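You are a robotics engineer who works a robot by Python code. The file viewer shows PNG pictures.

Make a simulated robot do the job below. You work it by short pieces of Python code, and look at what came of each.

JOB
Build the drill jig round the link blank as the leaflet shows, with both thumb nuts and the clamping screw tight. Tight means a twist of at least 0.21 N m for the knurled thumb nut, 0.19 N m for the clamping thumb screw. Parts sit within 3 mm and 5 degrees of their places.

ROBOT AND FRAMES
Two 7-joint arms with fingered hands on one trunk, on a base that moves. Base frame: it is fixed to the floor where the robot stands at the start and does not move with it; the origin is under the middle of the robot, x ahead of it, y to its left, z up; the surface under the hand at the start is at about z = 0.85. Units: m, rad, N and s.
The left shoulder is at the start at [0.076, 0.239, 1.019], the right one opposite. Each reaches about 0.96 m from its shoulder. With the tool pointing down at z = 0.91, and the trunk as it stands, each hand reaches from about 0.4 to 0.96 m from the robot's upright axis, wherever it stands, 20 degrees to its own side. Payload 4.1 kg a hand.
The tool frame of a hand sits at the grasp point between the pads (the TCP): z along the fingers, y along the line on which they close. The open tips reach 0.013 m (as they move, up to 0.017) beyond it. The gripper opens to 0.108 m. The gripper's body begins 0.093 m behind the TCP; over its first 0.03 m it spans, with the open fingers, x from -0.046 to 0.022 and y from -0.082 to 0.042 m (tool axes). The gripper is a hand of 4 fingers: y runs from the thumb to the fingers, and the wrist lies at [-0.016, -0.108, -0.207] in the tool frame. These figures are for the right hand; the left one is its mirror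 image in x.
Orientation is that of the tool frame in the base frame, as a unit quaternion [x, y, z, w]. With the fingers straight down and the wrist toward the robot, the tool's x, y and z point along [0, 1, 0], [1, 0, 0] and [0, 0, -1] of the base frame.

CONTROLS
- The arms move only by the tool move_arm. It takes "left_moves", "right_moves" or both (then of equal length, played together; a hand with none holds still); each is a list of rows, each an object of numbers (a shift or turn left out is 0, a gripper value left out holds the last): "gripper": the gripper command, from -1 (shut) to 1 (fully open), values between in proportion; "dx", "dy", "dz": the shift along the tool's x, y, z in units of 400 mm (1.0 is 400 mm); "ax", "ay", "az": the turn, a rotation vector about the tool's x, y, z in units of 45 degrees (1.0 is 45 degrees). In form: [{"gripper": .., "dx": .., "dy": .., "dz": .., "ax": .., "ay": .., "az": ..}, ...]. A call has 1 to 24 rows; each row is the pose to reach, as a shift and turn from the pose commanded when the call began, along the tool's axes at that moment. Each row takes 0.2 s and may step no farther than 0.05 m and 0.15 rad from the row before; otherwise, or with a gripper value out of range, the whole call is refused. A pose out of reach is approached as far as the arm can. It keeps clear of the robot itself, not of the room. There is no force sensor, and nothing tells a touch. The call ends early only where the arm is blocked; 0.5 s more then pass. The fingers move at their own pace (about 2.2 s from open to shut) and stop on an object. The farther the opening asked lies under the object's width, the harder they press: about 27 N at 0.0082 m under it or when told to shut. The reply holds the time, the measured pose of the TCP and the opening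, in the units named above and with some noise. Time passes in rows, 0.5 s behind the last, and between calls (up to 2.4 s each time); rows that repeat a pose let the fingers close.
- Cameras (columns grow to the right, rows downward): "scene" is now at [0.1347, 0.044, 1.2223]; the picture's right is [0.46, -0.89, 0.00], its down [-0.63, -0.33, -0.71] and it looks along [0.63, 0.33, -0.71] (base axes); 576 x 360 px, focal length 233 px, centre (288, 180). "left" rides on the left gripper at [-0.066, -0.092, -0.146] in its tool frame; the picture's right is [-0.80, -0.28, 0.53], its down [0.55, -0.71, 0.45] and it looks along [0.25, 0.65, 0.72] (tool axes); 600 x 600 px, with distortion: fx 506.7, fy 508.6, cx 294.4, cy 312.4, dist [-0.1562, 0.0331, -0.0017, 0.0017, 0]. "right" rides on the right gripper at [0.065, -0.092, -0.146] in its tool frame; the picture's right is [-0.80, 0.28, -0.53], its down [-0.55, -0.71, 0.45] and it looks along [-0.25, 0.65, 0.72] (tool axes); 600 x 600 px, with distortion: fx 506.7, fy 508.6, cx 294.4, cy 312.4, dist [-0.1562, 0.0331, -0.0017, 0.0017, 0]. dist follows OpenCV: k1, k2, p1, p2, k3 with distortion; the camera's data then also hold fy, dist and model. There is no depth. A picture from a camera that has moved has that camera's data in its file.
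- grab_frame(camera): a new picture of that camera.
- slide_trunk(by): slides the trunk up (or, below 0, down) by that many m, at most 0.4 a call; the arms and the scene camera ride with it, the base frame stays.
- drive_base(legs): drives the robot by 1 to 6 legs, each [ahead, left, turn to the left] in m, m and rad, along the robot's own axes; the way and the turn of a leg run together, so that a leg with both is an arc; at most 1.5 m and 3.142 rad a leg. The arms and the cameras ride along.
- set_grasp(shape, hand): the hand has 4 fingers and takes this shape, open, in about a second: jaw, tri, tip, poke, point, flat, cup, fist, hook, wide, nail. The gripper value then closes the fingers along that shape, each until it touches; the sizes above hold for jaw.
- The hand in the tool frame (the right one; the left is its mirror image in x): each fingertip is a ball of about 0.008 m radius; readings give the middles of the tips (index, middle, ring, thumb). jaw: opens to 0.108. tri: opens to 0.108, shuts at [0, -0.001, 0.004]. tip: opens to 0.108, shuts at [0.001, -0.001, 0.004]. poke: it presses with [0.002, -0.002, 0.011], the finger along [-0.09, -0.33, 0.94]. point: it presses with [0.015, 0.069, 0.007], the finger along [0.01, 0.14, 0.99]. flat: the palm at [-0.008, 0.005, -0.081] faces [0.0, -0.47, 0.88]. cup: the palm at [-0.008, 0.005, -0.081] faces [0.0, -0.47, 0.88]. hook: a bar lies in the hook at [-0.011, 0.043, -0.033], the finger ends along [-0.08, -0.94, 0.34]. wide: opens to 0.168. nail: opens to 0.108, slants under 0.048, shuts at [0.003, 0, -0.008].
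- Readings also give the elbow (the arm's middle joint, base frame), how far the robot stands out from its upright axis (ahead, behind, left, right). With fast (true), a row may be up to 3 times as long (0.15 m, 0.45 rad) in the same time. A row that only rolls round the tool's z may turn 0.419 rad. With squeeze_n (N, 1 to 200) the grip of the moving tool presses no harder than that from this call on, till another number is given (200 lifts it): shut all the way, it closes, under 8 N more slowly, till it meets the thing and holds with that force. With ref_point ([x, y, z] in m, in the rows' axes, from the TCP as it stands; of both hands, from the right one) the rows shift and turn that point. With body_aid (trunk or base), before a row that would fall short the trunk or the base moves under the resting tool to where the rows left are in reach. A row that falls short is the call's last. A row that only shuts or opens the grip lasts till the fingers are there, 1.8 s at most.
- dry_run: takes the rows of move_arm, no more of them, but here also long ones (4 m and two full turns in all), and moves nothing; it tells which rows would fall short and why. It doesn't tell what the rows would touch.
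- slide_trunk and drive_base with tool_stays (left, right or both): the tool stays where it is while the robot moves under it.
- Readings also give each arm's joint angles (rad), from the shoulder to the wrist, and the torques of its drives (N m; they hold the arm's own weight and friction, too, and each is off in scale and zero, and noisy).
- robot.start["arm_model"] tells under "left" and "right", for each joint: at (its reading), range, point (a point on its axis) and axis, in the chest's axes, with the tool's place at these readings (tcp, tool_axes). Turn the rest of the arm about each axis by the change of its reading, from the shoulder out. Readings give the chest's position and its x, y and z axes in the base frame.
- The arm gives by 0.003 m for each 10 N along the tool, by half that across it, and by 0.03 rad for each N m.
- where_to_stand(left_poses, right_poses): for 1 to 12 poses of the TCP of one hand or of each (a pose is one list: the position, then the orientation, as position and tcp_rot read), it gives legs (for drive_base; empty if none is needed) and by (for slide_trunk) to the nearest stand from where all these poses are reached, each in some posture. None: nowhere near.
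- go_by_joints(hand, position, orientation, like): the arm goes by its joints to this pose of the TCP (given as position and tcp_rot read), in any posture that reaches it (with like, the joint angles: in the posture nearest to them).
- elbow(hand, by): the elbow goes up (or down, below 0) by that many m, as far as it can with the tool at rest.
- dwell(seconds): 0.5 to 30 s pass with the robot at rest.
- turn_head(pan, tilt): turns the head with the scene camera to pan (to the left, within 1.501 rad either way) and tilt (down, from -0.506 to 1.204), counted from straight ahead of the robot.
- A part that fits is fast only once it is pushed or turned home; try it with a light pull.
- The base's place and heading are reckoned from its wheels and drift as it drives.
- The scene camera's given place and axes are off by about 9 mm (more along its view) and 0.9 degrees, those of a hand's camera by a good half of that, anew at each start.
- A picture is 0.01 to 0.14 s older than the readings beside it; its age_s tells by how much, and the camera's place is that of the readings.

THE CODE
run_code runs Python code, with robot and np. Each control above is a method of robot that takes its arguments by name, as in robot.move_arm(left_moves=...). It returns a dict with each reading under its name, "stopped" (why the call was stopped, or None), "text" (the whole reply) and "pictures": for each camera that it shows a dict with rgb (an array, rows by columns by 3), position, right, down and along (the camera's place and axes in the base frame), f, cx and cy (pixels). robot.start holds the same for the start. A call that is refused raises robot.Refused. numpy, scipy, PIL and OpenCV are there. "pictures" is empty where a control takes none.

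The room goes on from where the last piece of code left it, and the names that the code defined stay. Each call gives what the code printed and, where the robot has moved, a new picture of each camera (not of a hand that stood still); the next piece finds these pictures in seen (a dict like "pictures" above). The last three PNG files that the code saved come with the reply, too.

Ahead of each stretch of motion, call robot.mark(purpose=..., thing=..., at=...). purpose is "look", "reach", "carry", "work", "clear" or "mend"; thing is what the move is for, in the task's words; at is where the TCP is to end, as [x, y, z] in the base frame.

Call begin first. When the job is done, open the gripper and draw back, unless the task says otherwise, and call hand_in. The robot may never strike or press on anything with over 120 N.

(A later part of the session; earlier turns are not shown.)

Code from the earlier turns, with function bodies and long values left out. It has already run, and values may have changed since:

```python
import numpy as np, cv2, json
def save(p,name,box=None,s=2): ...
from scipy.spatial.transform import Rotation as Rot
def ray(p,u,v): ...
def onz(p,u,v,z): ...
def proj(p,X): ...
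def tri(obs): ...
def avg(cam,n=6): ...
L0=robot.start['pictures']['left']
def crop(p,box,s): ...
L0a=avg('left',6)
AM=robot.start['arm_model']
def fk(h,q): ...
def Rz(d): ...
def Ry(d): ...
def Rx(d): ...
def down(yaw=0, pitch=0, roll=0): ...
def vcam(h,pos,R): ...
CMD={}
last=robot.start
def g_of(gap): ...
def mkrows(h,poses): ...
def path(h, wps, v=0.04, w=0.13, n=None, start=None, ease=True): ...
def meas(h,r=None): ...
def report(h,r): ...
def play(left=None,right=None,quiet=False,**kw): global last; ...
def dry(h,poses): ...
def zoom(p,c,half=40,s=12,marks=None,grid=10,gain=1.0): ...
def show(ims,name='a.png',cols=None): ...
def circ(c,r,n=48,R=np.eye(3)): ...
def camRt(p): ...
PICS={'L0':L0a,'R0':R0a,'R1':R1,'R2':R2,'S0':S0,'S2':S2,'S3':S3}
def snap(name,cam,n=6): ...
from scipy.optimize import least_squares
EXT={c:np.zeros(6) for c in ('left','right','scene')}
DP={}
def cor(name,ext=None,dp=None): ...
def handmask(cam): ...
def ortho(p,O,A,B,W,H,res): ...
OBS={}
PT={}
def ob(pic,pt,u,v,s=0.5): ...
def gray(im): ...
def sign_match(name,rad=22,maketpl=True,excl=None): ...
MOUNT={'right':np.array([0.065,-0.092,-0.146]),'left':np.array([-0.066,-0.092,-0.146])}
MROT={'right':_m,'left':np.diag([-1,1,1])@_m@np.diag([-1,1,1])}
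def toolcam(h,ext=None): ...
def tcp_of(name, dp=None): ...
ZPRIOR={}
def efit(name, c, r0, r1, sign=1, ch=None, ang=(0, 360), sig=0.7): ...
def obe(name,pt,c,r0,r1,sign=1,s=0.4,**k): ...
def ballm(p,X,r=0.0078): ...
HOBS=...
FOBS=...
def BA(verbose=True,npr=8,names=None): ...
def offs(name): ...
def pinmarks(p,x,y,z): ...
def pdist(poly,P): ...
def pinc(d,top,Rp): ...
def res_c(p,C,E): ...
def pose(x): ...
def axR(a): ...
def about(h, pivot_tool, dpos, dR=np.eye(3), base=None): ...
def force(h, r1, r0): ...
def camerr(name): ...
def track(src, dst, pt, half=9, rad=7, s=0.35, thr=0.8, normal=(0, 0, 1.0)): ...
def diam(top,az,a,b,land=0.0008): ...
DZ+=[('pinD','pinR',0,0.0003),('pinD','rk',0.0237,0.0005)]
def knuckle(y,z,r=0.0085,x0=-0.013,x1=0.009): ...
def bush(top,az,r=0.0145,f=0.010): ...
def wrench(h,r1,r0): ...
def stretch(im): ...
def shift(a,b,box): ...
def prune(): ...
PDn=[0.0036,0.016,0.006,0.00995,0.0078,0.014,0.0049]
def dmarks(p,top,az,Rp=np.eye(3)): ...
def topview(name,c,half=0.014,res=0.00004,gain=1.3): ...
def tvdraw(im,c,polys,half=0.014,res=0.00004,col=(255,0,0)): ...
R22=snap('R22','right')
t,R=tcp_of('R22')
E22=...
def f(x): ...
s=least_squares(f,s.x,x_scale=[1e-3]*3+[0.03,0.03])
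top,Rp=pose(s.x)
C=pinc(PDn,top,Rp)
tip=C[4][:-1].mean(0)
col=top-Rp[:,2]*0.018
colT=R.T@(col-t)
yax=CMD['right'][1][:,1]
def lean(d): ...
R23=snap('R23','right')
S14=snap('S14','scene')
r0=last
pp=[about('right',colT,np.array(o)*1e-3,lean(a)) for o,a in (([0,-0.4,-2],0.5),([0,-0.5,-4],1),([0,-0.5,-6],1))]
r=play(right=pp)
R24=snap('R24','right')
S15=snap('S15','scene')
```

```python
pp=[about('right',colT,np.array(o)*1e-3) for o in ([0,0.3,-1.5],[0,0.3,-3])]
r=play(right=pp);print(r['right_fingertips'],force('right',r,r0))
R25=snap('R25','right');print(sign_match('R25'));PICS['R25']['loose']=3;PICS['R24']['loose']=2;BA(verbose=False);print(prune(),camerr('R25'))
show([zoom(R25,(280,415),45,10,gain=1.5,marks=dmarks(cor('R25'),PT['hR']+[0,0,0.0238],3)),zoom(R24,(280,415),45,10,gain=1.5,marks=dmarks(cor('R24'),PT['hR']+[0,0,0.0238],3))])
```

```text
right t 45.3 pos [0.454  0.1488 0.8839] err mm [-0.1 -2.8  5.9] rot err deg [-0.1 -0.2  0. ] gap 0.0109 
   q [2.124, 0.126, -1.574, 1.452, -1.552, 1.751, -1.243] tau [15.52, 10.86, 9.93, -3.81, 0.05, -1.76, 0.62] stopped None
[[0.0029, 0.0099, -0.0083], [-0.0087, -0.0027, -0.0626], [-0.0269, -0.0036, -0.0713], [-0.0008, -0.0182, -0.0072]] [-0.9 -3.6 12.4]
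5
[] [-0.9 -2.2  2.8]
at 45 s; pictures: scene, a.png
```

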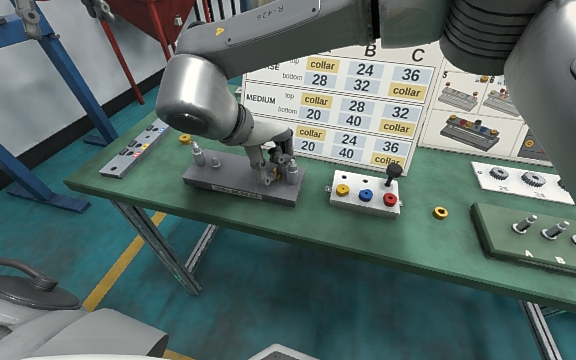

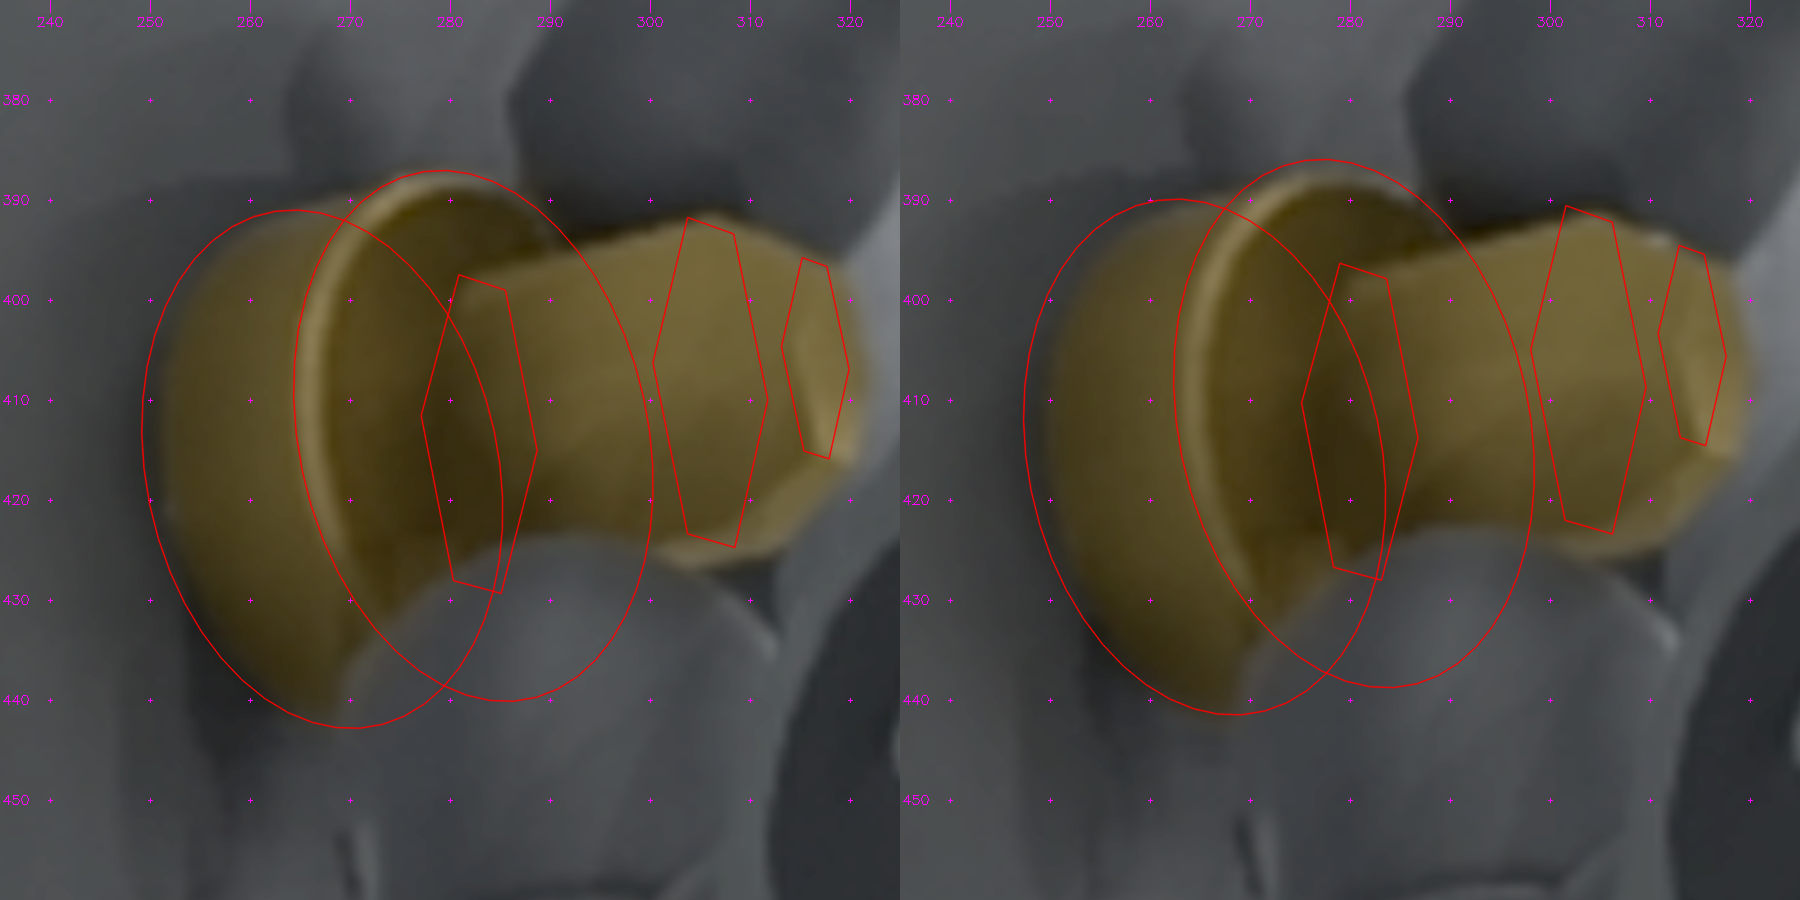

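```python
robot.mark(purpose="clear",thing="diamond locating pin",at=[0.50,0.085,0.975])
p,R,g=about('right',colT,[0,0,0.0035])
pp=[(p,R,-1.0),(p,R,g_of(0.032))]
pp+=path('right',[(p+[0,0.001,0.025],),(p+[0.004,-0.002,0.07],down(-12,0,-12)),((0.50,0.09,0.975),down(0,0,0))],start=pp[-1],v=0.025)
r=play(right=pp,squeeze_n=200)
R26=snap('R26','right',10);print(sign_match('R26'))
print([(k,track('R14','R26',k,half=10)) for k in ('bY','bB','rk')],track('R6','R26','postR'),track('R6','R26','postL'));BA(verbose=False);print(prune(),camerr('R26'))
ims=[];top=PT['hR']+[0,0,0.0238]
for dz,sh in ((0,(0.0035,0.0019,0.0007)),(-0.016,(0.0058,0.0032,0.0013))):
    c=top+[0,0,dz];ims+=[tvdraw(topview('R26',c),c,[diam(c,2.7,*sh),circ(c,0.0099)]),topview('R26',c)]
show(ims,cols=2)
```

```text
right t 48.5 pos [0.4994 0.0874 0.9769] err mm [-0.6 -2.6  1.9] rot err deg [ 0.2  0.2 -0.2] gap 0.0321 
   q [2.122, 0.607, -1.477, 1.794, -1.646, 1.412, -1.477] tau [21.19, 10.02, 12.62, -4.99, -0.08, -0.37, 0.28] stopped None
10
[('bY', None), ('bB', None), ('rk', None)] None None
[('R26', 'sgA0'), ('R26', 'sgtop1')] [-1.8 -2.7 -0.9]
at 48 s; pictures: scene, right, a.png
```

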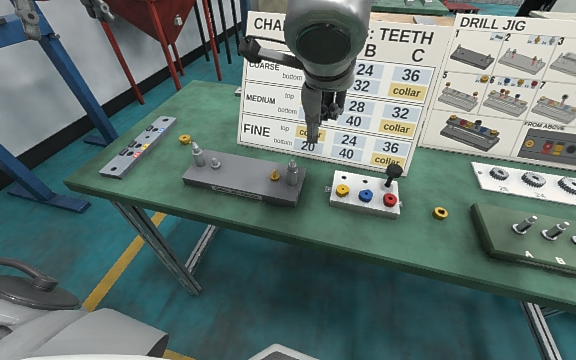

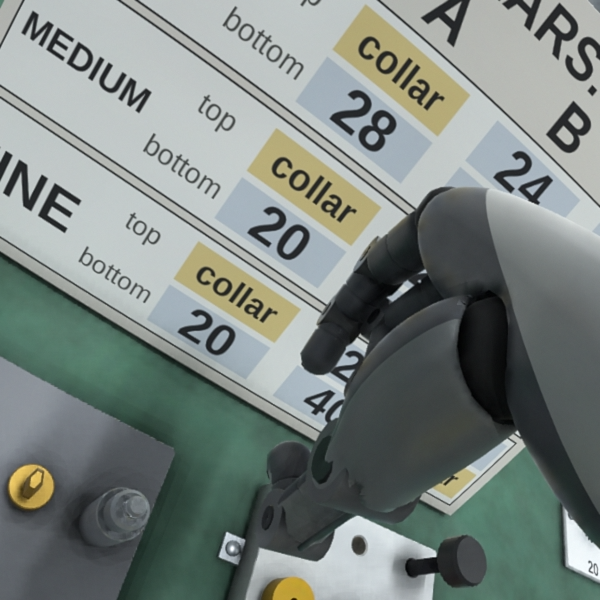

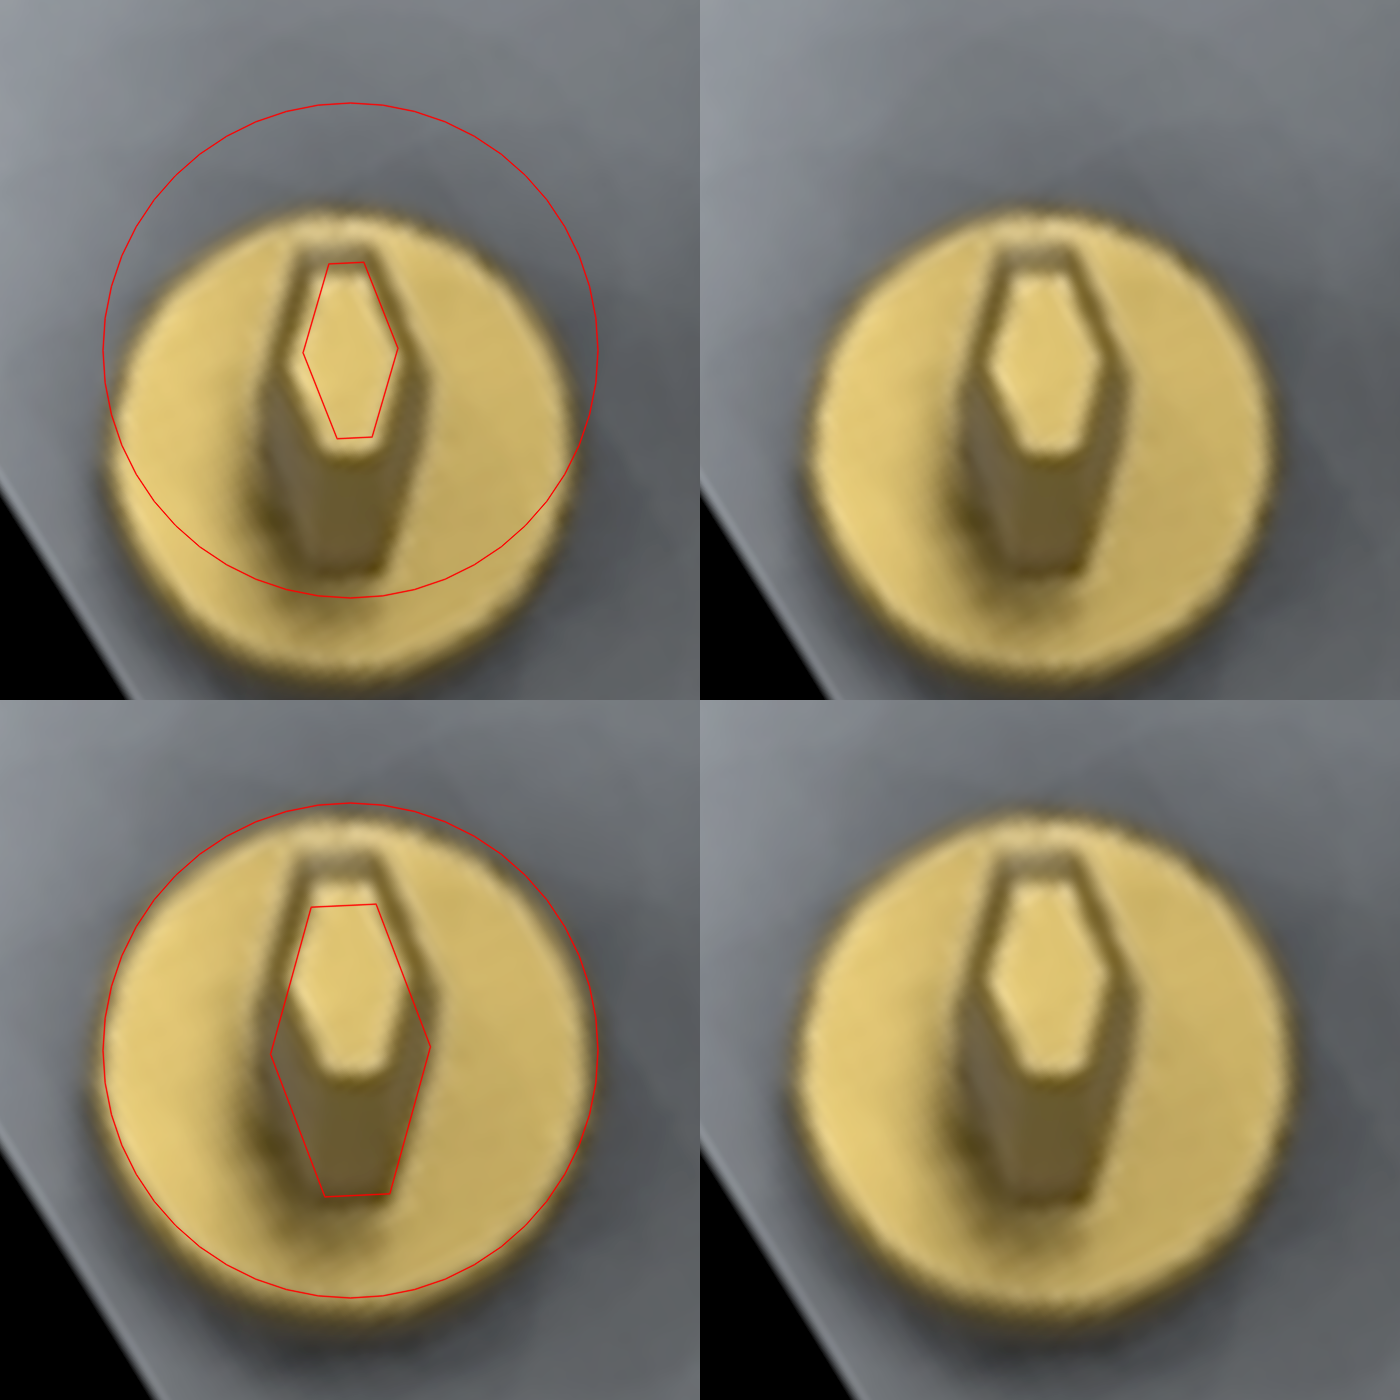

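```python
def ik(h,p,R,q0,chest=np.array([0.003,0,1.018]),it=60):
    q=np.array(q0,float);lim=np.array(AM[h]['range'])
    for i in range(it):
        f,Rf,pts,axs=fk(h,q);e=np.r_[np.array(p)-chest-f,0.3*Rot.from_matrix(R@Rf.T).as_rotvec()]
        if np.linalg.norm(e)<1e-4: break
        J=np.array([np.r_[np.cross(a,f-x),0.3*a] for a,x in zip(axs,pts)]).T
        dq=J.T@np.linalg.solve(J@J.T+1e-4*np.eye(6),e);q=np.clip(q+dq*min(1,0.3/np.abs(dq).max()),lim[:,0],lim[:,1])
    return q,np.linalg.norm(e)
sp=np.array([PT[k] for k in PT if k.startswith('sg') and sum(b==k for a,b in OBS)>2]);c0=sp.mean(0);nS=np.linalg.svd(sp-c0)[2][2];nS*=-np.sign(nS[0])
upS=np.array([0,0,1.])-nS*nS[2];upS/=np.linalg.norm(upS);ltS=np.cross(upS,nS);ltS*=np.sign(ltS[1]);print(nS,upS,ltS,PT['signBL'])
o,d=ray(cor('S3'),745/3,34/3);TL=o+d*((c0-o)@nS)/(d@nS);print('top left',TL,(TL-PT['signBL'])@upS)
SH=(TL-PT['signBL'])@upS
def signdist(X):
    D=np.atleast_2d(X)-PT['signBL'];a=np.clip(D@ltS,-0.42,0);b=np.clip(D@upS,0,SH);return np.linalg.norm(D-a[:,None]*ltS-b[:,None]*upS,axis=1)
def spheres(h,p,R,q):
    m=-1 if h=='left' else 1
    H=np.array([[0.065,-0.092,-0.146,0.028],[0.03,-0.095,-0.16,0.02],[-0.016,-0.108,-0.207,0.062],[-0.016,-0.075,-0.163,0.045],[-0.013,-0.03,-0.11,0.042],[-0.012,0.01,-0.085,0.038],[-0.01,0.035,-0.045,0.028],[-0.003,-0.04,-0.05,0.02],[0,0.025,-0.005,0.015],[0,-0.028,-0.005,0.015]]);H[:,0]*=m
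    S=[np.r_[p+R@x[:3],x[3]] for x in H];_,_,pts,_=fk(h,q);pts=pts+[0.003,0,1.018]
    for u in np.linspace(0.15,1,7): S.append(np.r_[pts[5]+(pts[3]-pts[5])*u,0.05+0.015*u])
    return np.array(S)
def check(h,poses,every=1,q=None):
    q=np.array(last[h+'_joint angles'] if q is None else q);out=[]
    for i,(p,R,g) in enumerate(poses):
        q,e=ik(h,p,R,q);S=spheres(h,p,R,q);d=signdist(S[:,:3])-S[:,3];out.append((round(float(d.min())*1e3),int(d.argmin()),round(e*1e3)))
    print('sign clearance mm, part, ik err:',out[::every]);return q
LA=((0.54,0.47,1.04),down(-45,0));LB=((0.77,0.42,0.96),down(-52,12))
pp=path('left',[LA,LB]);q=check('left',pp);dry('left',pp)
strip=np.array([[0.70,0.3,0.85],[0.87,0.3,0.85],[0.87,-0.15,0.85],[0.70,-0.15,0.85]]);ims=[]
for pos,R in (LA,LB):
    im=L0['rgb'].copy();v=vcam('left',pos,R);print(v['position'])
    for P,c in ((strip,(255,0,0)),(np.array([PT['blA'],PT['blB']]),(0,0,255)),(np.array([PT['postL'],PT['postR']]),(255,255,0)),(np.array([PT['signBL'],TL,TL-0.2*ltS,PT['signBL']-0.2*ltS]),(0,255,0))):
        Q=np.vstack([np.linspace(a,b,20) for a,b in zip(P,np.roll(P,-1,0))]);D=Q-v['position'];Q=Q[D@v['along']/np.linalg.norm(D,axis=1)>0.6]
        for u in (proj(v,Q).reshape(-1,2) if len(Q) else []): cv2.circle(im,tuple(int(x) for x in u),3,c,-1)
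    ims.append(im)
show(ims)
```

```text
[-0.8664 -0.0118  0.4993] [0.4992 0.0068 0.8664] [-0.0136  0.9999 -0.    ] [0.5585 0.2999 0.8532]
top left [0.7085 0.3    1.1114] 0.2986254767816291
sign clearance mm, part, ik err: [(269, 8, 0), (256, 6, 0), (240, 6, 0), (222, 6, 0), (202, 6, 0), (183, 6, 0), (163, 6, 0), (146, 6, 0), (129, 6, 0), (113, 6, 0), (102, 6, 0), (99, 6, 0), (107, 6, 0), (115, 5, 0), (122, 5, 0)]
every row is in reach
left fingertips at the last pose, as now bent (base frame): [[0.799, 0.365, 0.969], [0.814, 0.376, 0.969], [0.828, 0.387, 0.973], [0.738, 0.469, 0.946]]
[0.4283 0.4872 1.1853]
[0.6439 0.4729 1.0832]
at 48 s; pictures: scene, a.png
```

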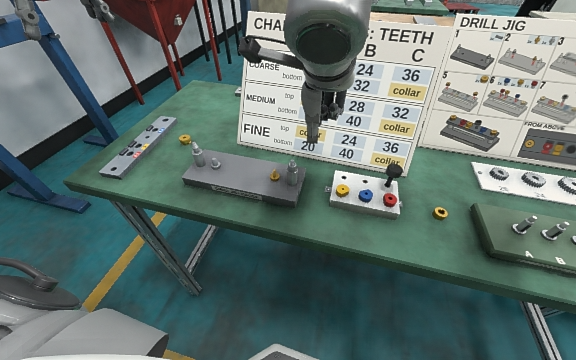

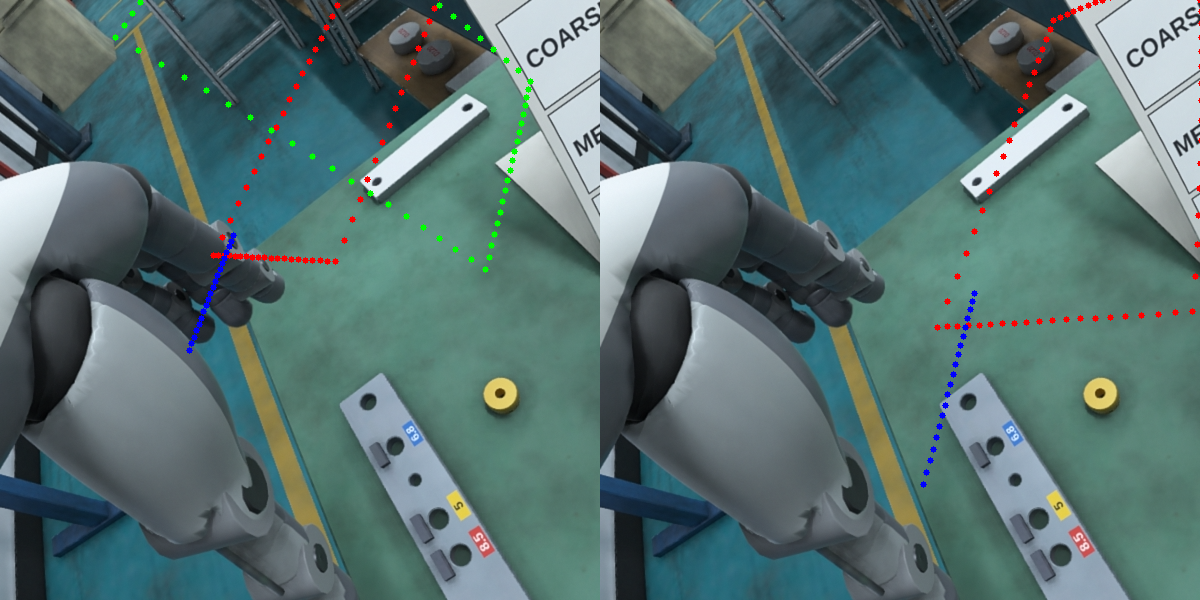

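```python
robot.mark(purpose="reach",thing="link blank",at=[0.836,0.348,0.862])
r=robot.set_grasp(shape='tri',hand='left');last=r;print(r['left_fingertips'])
LA=((0.51,0.45,1.03),down(-42,0),g_of(0.06))
pl=path('left',[LA]);pr=path('right',[((0.475,-0.02,0.985),down(50,0,0))])
n=max(len(pl),len(pr));pl=path('left',[LA],n=n);pr=path('right',[((0.475,-0.02,0.985),down(50,0,0))],n=n)
r=play(left=pl,right=pr);print(r['left_fingertips'],r['left_elbow'])
L1=snap('L1','left');R27=snap('R27','right');S16=snap('S16','scene');print(sign_match('L1'),sign_match('R27'),sign_match('S16'))
save(L1,'a.png',None,2.5)
```

```text
[[-0.0102, 0.0613, 0.0035], [0.0109, 0.063, 0.0043], [0.0274, -0.0084, -0.0567], [0.0064, -0.0608, 0.0018]]
left t 52.1 pos [0.5081 0.4472 1.0301] err mm [-1.9 -2.8  0.1] rot err deg [0.2 0.2 0.1] gap 0.0587 
   q [0.489, 1.595, 0.166, 1.951, 1.958, -1.485, -0.099] tau [13.96, 18.25, 8.95, -1.17, -0.63, 0.62, 0.1] stopped None
right t 52.1 pos [ 0.474  -0.023   0.9866] err mm [-1.  -3.   1.6] rot err deg [-0.2 -0.3 -0.2] gap 0.0321 
   q [1.833, 1.087, -1.311, 2.039, -1.459, 1.014, -2.573] tau [20.25, 4.94, 13.64, -4.18, 0.31, -1.15, 0.25] stopped None
[[-0.0087, 0.0369, 0.0029], [0.0095, 0.0378, 0.004], [0.027, -0.0076, -0.0593], [0.0042, -0.0385, 0.003]] [0.1544, 0.6133, 1.0629]
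3 9 17
at 52 s; pictures: scene, right, left, a.png
```

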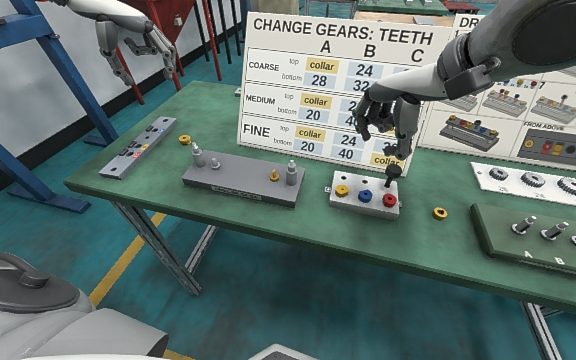

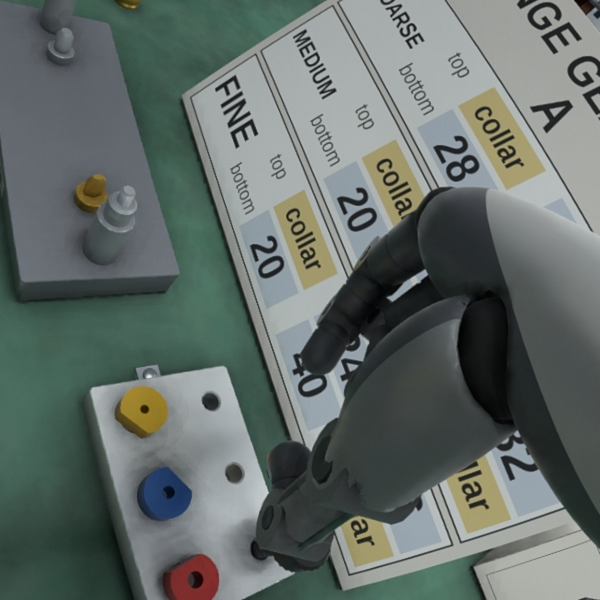

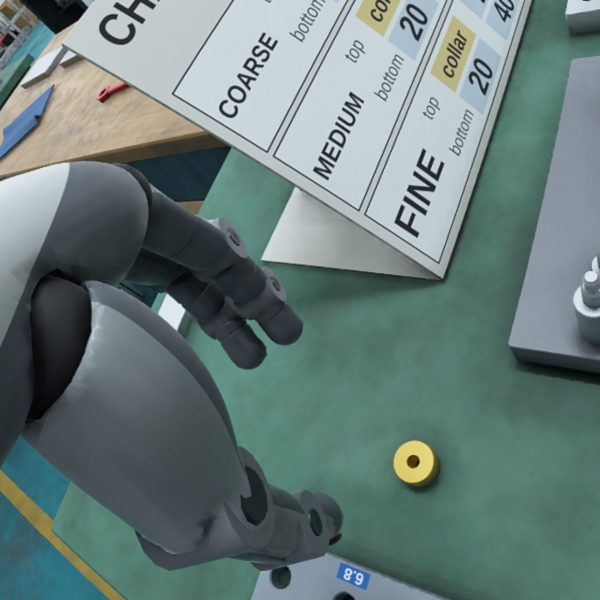

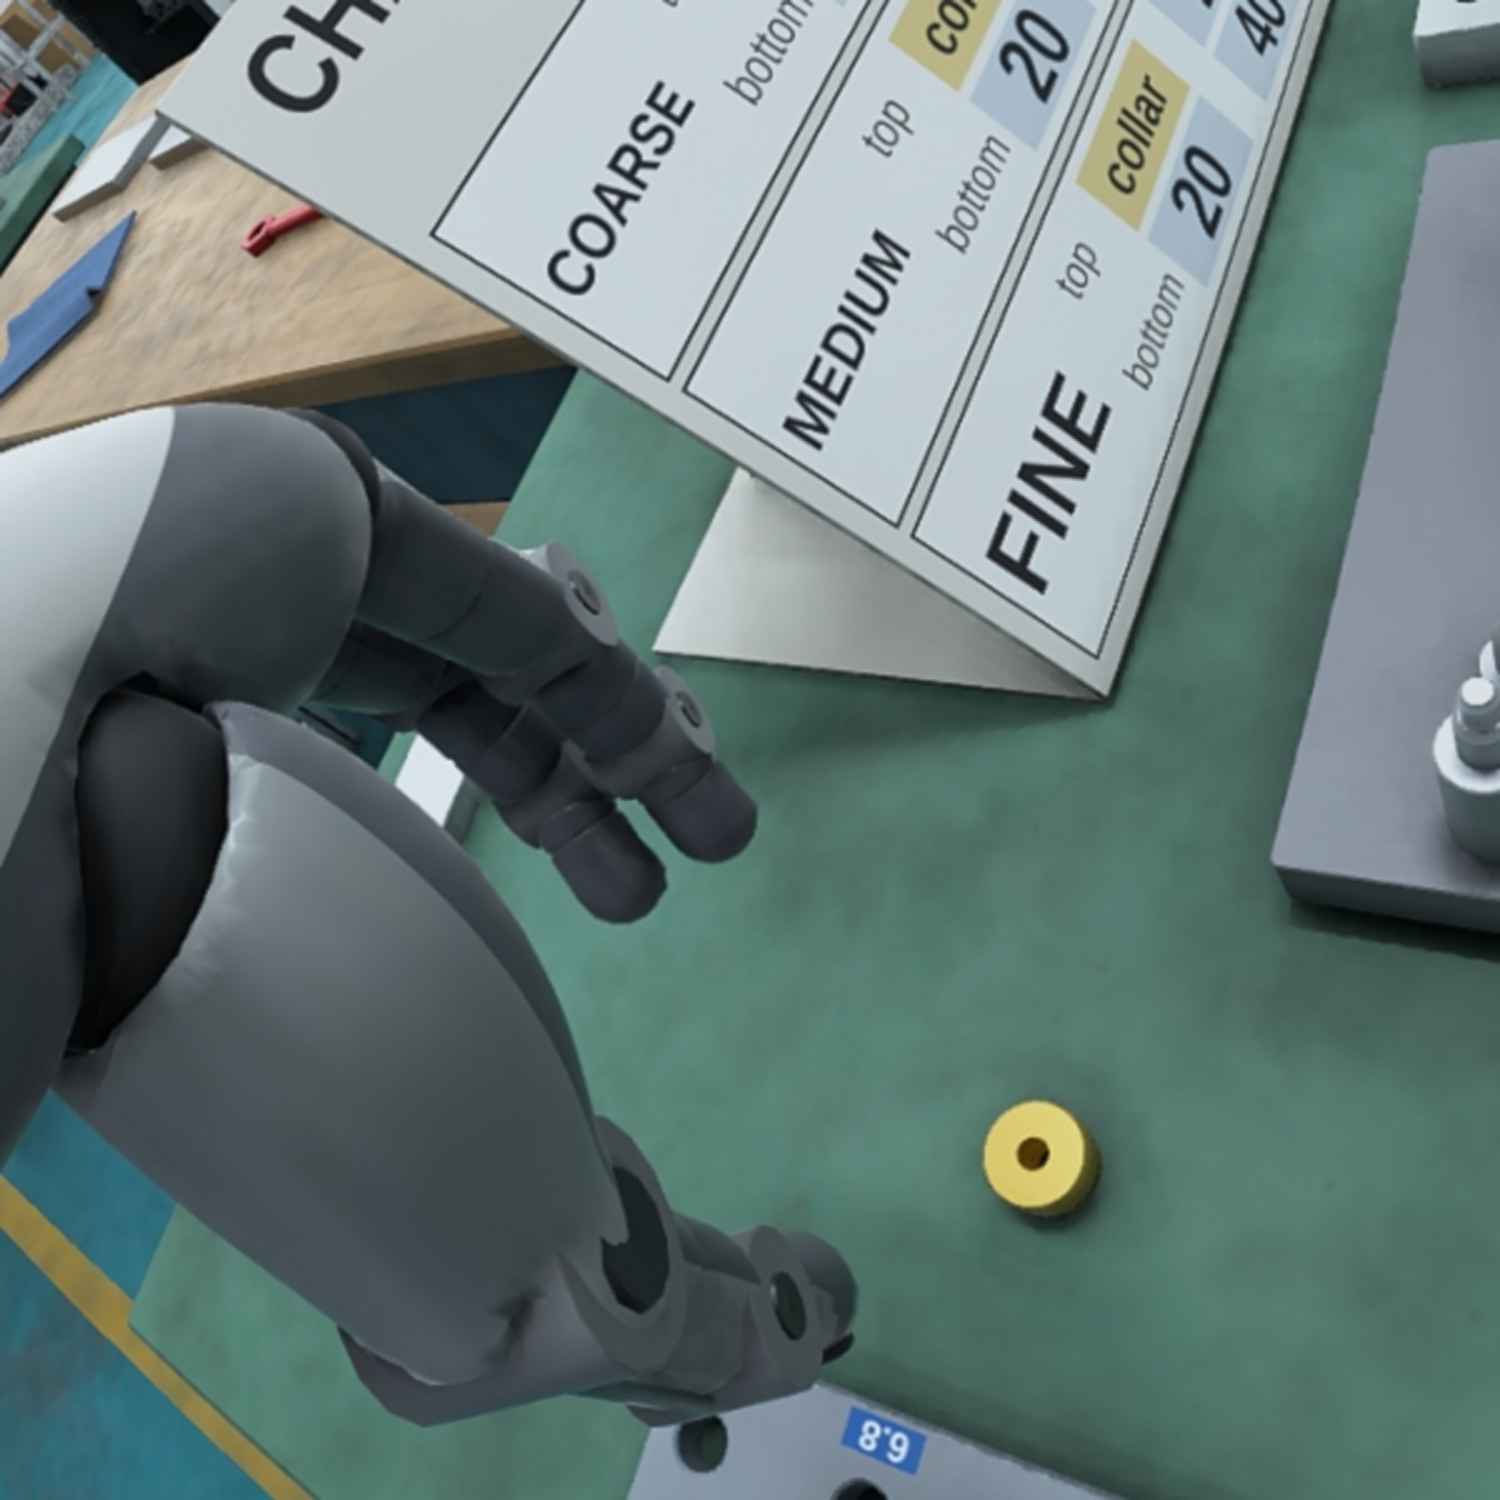

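```python
obe('L1','nut1',(413,461),3,10);obe('L1','postL',(590.5,277.5),3,8,-1,s=0.7);ob('L1','signBL',442.8,277.7,0.7)
ob('L1','foot',261.3,260.3,0.7);ob('L0','foot',495.5,163,0.7);ob('R7','foot',336.3,179.3,0.8)
obe('R27','bY',(144.5,408.5),2,9);obe('R27','bB',(168.5,492),3,10);obe('R27','bR',(195.5,579.5),3,11);ob('R27','signBL',181.3,97,0.8)
BA(verbose=False);print(sign_match('L1'),sign_match('L0'));BA(verbose=False);print(prune());BA(names=['nut1','foot','blA','blB','signBL'],npr=3)
tc=toolcam('left');f0=np.array(robot.start['left_fingertips']);f1=np.array(last['left_fingertips'])
show([zoom(L1,(265,340),50,8,gain=1.6,marks=[ballm(tc,x,0.0075) for x in f1]),zoom(L0a,(235,300),66,6,gain=1.6,marks=[ballm(tc,x,0.0075) for x in f0]),zoom(L1,(320,520),50,8,gain=1.6,marks=[ballm(tc,x,0.0075) for x in f1]),zoom(S16,(140,50),50,8,gain=1.4,marks=[ballm(cor('S16'),tcp_of('L1')[0]+tcp_of('L1')[1]@x,0.0075) for x in f1])],cols=2)
```

```text
L1 nut1 [412.78 461.06] [12.6 13.2 27.2]
L1 postL [590.43 276.  ] [10.8 12.6 88.6]
R27 bY [144.16 408.76] [  8.1   8.6 138.3]
R27 bB [167.97 491.84] [ 12.1  12.5 165.3]
R27 bR [195.   579.34] [15.3 17.2  3.9]
3 0
[]
left ext [-2.8  5.8  1.8  3.   2.6  5.6] sd [2.4 2.9 2.3 1.2 1.1 0.8]
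right ext [ -4.3   8.5   6.2  -1.6  -2.1 -10. ] sd [1.4 1.2 1.  0.4 0.5 0.5]
scene ext [ -0.8   2.7  -7.   -1.    4.8 -10.9] sd [1.8 1.4 1.1 0.8 1.  0.7]
L1 7 rms 0.19 dp [0.1 0.1 0.  0.  0.  0.2] []
R27 13 rms 0.45 dp [-1.7  0.7  0.   0.1  0.4  0.4] [('signBL', [0.2, -2.2])]
S16 17 rms 0.03 dp [-0.   0.1 -0.1  0.  -0.   0. ] []
nut1 [0.528  0.4341 0.8629] [0.7 0.5 0.9]
foot [0.7492 0.3033 0.8499] [2.1 0.8 1.7]
blA [0.8251 0.4156 0.8606] [1.9 0.6 1.1]
blB [0.8375 0.2808 0.8614] [2.2 0.6 1.2]
signBL [0.5586 0.2998 0.8531] [0.5 0.4 0.7]
at 52 s; pictures: a.png
```

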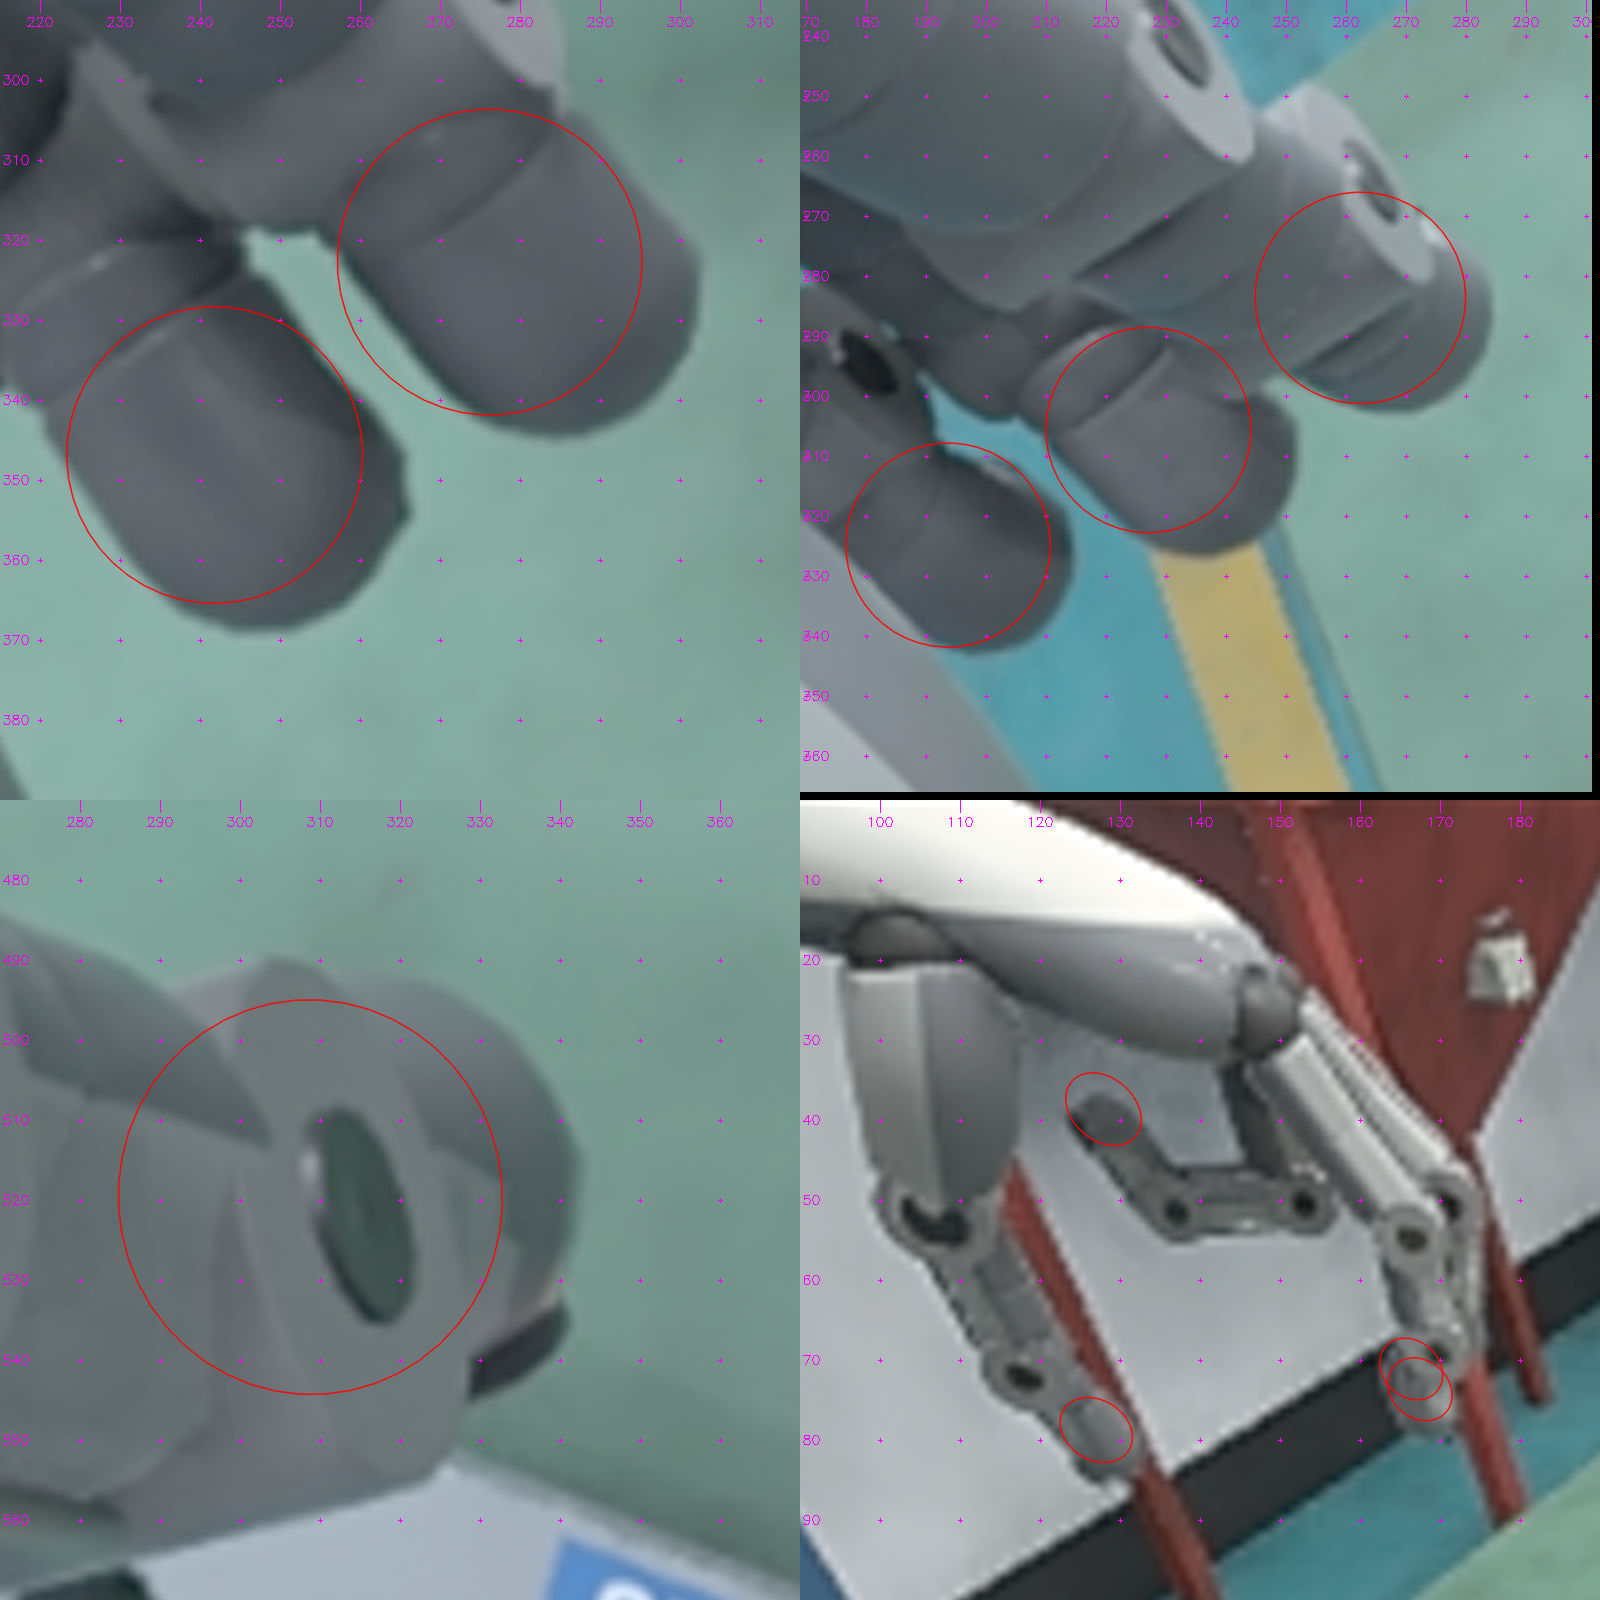

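```python
import inspect
WOFF={'left':np.zeros(3),'right':np.zeros(3),'scene':np.zeros(3)}
def cor(name,ext=None,dp=None,wo=None):
    p=PICS[name] if isinstance(name,str) else name
    e=(EXT[p['cam']] if ext is None else ext)+((DP.get(name,0) if isinstance(name,str) else 0) if dp is None else dp)
    if '_R' not in p or not isinstance(name,str):
        R,t=camRt(p);U,_,V=np.linalg.svd(R);R=U@V
        if isinstance(name,str): p['_R']=R
    else: R,t=p['_R'],np.array(p['position'])
    q=dict(p);q['position']=t+R@e[3:]+((WOFF[p['cam']] if wo is None else wo) if isinstance(name,str) else 0);M=R@Rot.from_rotvec(e[:3]).as_matrix();q['right'],q['down'],q['along']=M.T;return q
def tcp_of(name,dp=None,wo=None):
    p=PICS[name];q=cor(name,ext=np.zeros(6),dp=dp,wo=wo);R,t=camRt(q);Rt=R@MROT[p['cam']].T;return t-Rt@MOUNT[p['cam']],Rt
def BA(verbose=True,npr=3,names=None):
    from collections import Counter
    cnt=Counter(k[1] for k in OBS);pts=[k for k in cnt if cnt[k]>1 or k in ZPRIOR];pset=set(pts);used={k[0] for k in OBS if k[1] in pset}|{a for h in HOBS for a in h[:2]};pics=[a for a in PICS if a in used]
    for k in pts:
        if k not in PT:
            o=[(cor(a),*OBS[(a,b)][:2]) for a,b in OBS if b==k];PT[k]=tri(o)[0] if k not in ZPRIOR else onz(*o[0],ZPRIOR[k][0])
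    cams=['left','right','scene'];n0=21;ip={k:n0+6*len(pics)+3*i for i,k in enumerate(pts)};ia={a:n0+6*i for i,a in enumerate(pics)};ic={c:6*i for i,c in enumerate(cams)}
    x0=np.concatenate([EXT[c] for c in cams]+[WOFF['left']]+[DP.get(k,np.zeros(6)) for k in pics]+[PT[k] for k in pts])
    by={a:[] for a in pics}
    for a,b in OBS:
        if b in ip: by[a].append(b)
    UV={a:np.array([OBS[(a,b)] for b in by[a]]) for a in pics};IX={a:np.array([[ip[b]+j for j in range(3)] for b in by[a]]) for a in pics}
    sE={'left':[0.006]*3+[0.004]*3,'right':[0.006]*3+[0.004]*3,'scene':[0.01]*3+[0.006]*3}
    blocks=[([18,19,20],lambda x:x[18:21]/0.003,None)];r6=lambda i:list(range(i,i+6))
    W=lambda x,a:x[18:21] if PICS[a]['cam']=='left' else np.zeros(3);wi=lambda a:[18,19,20] if PICS[a]['cam']=='left' else []
    for c in cams: blocks.append((r6(ic[c]),lambda x,c=c:x[ic[c]:ic[c]+6]/sE[c],None))
    def fo(x,a):
        c=PICS[a]['cam'];return proj(cor(a,x[ic[c]:ic[c]+6],x[ia[a]:ia[a]+6],W(x,a)),x[IX[a]]).reshape(-1,2)-UV[a][:,:2]
    def rob(e): return e/(1+(e/3)**2)**0.25
    for a in pics:
        blocks.append((r6(ia[a]),lambda x,a=a:x[ia[a]:ia[a]+6]/([0.0015]*3+[0.0006]*3)/PICS[a].get('loose',1),None))
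        if by[a]: blocks.append((r6(ic[PICS[a]['cam']])+r6(ia[a])+wi(a),lambda x,a=a:rob((fo(x,a)/UV[a][:,2:]).ravel()),IX[a]))
    ff=lambda x,o:proj(toolcam(o[0],x[ic[o[0]]:ic[o[0]]+6]),o[1])-o[2:4]
    for o in FOBS: blocks.append((r6(ic[o[0]]),lambda x,o=o:ff(x,o)/o[4],None))
    def fh(x,o):
        c=PICS[o[0]]['cam'];t,R=tcp_of(o[1],x[ia[o[1]]:ia[o[1]]+6],W(x,o[1]));return proj(cor(o[0],x[ic[c]:ic[c]+6],x[ia[o[0]]:ia[o[0]]+6],W(x,o[0])),t+R@o[2])-o[3:5]
    for o in HOBS: blocks.append((r6(ic[PICS[o[0]]['cam']])+r6(ia[o[0]])+r6(ia[o[1]])+[18,19,20],lambda x,o=o:fh(x,o)/o[5],None))
    for k,(z,s) in ZPRIOR.items():
        if k in ip: blocks.append(([ip[k]+2],lambda x,k=k,z=z,s=s:np.array([(x[ip[k]+2]-z)/s]),None))
    for a,b,dz,s in DZ:
        if a in ip and b in ip: blocks.append(([ip[a]+2,ip[b]+2],lambda x,a=a,b=b,dz=dz,s=s:np.array([(x[ip[a]+2]-x[ip[b]+2]-dz)/s]),None))
    x=x0.copy();h=1e-6
    for it in range(6):
        H=np.eye(len(x))*1e-3;g=np.zeros(len(x))
        for idx,fn,ix in blocks:
            r=np.asarray(fn(x));cols=list(idx)+([] if ix is None else list(ix.ravel()));J=np.zeros((len(r),len(cols)))
            for j,i in enumerate(idx):
                x[i]+=h;J[:,j]=(fn(x)-r)/h;x[i]-=h
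            if ix is not None:
                for d in range(3):
                    x[ix[:,d]]+=h;D=(fn(x)-r)/h;x[ix[:,d]]-=h
                    for n in range(len(ix)): J[2*n:2*n+2,len(idx)+3*n+d]=D[2*n:2*n+2]
            H[np.ix_(cols,cols)]+=J.T@J;g[cols]+=J.T@r
        dx=-np.linalg.solve(H,g);x+=dx
        if np.abs(dx).max()<3e-5: break
    for c in cams: EXT[c]=x[ic[c]:ic[c]+6].copy()
    WOFF['left']=x[18:21].copy()
    for a in pics: DP[a]=x[ia[a]:ia[a]+6].copy()
    for k in pts: PT[k]=x[ip[k]:ip[k]+3].copy()
    if verbose:
        sd=np.sqrt(np.diag(np.linalg.inv(H)))
        if names is None or verbose==2:
            for c in cams: print(c,'ext',np.round(EXT[c]*1e3,1),'sd',np.round(sd[ic[c]:ic[c]+6]*1e3,1))
            print('woff',np.round(x[18:21]*1e3,1),np.round(sd[18:21]*1e3,1));print('fingers',[np.round(ff(x,o),1).tolist() for o in FOBS],[np.round(fh(x,o),1).tolist() for o in HOBS])
        for a in pics:
            if not by[a]: continue
            e=fo(x,a);bad=[(b,np.round(q,1).tolist()) for b,q,s in zip(by[a],e,UV[a][:,2]) if np.abs(q).max()>2.5*s]
            if (npr and a in pics[-npr:]) or bad: print(a,len(by[a]),'rms %.2f'%np.sqrt((e**2).mean()),'dp',np.round(DP[a]*1e3,1),bad)
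        for k in (pts if names is None else names):
            if k in ip and not k.startswith('sg'): print(k,PT[k],np.round(sd[ip[k]:ip[k]+3]*1e3,1))
FOBS+=[('left',f1[0],284,326,3),('left',f1[1],247,350.5,3),('left',f0[0],267,285,3),('left',f0[1],235,309.5,3),('left',f0[2],197.5,326,3),('left',f1[3],317.5,518,4)]
HOBS+=[('S16','L1',f1[3],127.8,80.2,0.7),('S16','L1',f1[1],167.8,75.3,0.8)]
OBS.pop(('R27','signBL'))
BA(verbose=2,names=['nut1','foot','blA','blB','signBL','hL','hR','postL','postR']);print(camerr('L1'),camerr('R27'))
```

```text
left ext [-1.4  4.3  0.6  0.9  1.7  2.8] sd [2.4 3.  2.3 0.8 0.8 1. ]
right ext [ -4.6   8.5   6.2  -1.6  -2.2 -10. ] sd [1.5 1.2 1.  0.4 0.5 0.6]
scene ext [ -1.    2.7  -7.   -1.    4.7 -10.9] sd [1.9 1.5 1.1 0.8 1.1 0.8]
woff [-0.4 -0.9 -4.4] [1.1 0.9 1.1]
fingers [[1.5, -0.5], [-0.1, -2.4], [0.5, -1.4], [1.0, -1.2], [-0.7, 1.3], [0.8, 1.3], [-0.5, 1.5], [0.8, -4.2], [-1.5, -0.6], [1.4, -1.4], [1.5, 1.6], [-1.6, -1.3], [2.9, 1.1], [-1.8, 1.2]] [[-0.2, 0.0], [0.1, -0.1], [0.3, 0.0], [0.1, 0.3], [0.3, 0.2], [0.4, 0.9], [-0.5, -2.0]]
L1 7 rms 0.15 dp [-0.1  0.1 -0.1 -0.   0.   0.1] []
R27 12 rms 0.07 dp [-1.6  0.8 -0.   0.1  0.4  0.4] []
S16 17 rms 0.03 dp [ 0.  0.  0.  0. -0.  0.] []
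nut1 [0.5276 0.4338 0.8633] [0.8 0.5 0.9]
foot [0.7493 0.3032 0.8499] [2.2 0.8 1.7]
blA [0.8252 0.4156 0.8605] [1.9 0.7 1.2]
blB [0.8379 0.2806 0.8613] [2.2 0.6 1.2]
signBL [0.5584 0.2998 0.8533] [0.6 0.4 0.7]
hL [0.4447 0.2908 0.8719] [0.5 0.4 0.7]
hR [0.4511 0.1549 0.8719] [0.4 0.4 0.6]
postL [0.4427 0.3277 0.9321] [0.5 0.4 0.6]
postR [0.4523 0.1183 0.9317] [0.4 0.4 0.6]
[-1.3 -4.2 -3.9] [-1.4 -2.7 -0.9]
at 52 s; pictures: none, as the robot has not moved
```

```python
LB=((0.79,0.42,0.96),down(-52,12),g_of(0.055))
pp=path('left',[LB]);check('left',pp);dry('left',pp)
r=play(left=pp);print(r['left_elbow'])
L2=snap('L2','left');save(L2,'a.png',None,2.5)
```

```text
sign clearance mm, part, ik err: [(142, 6, 0), (121, 6, 0), (103, 6, 0), (93, 6, 0), (92, 6, 0), (100, 6, 0), (110, 5, 0), (124, 5, 0), (133, 5, 0)]
every row is in reach
left fingertips at the last pose, as now bent (base frame): [[0.804, 0.383, 0.964], [0.82, 0.394, 0.964], [0.798, 0.45, 1.017], [0.769, 0.449, 0.95]]
left t 54.4 pos [0.7884 0.4156 0.9591] err mm [-1.6 -4.4 -0.9] rot err deg [ 0.1  0.  -0.1] gap 0.056 
   q [1.208, 0.953, -0.347, 0.969, 1.613, -1.492, -0.719] tau [31.56, 13.03, 6.66, 6.51, 0.12, 0.54, 0.02] stopped None
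[0.3908, 0.4742, 1.0176]
at 54 s; pictures: scene, left, a.png
```

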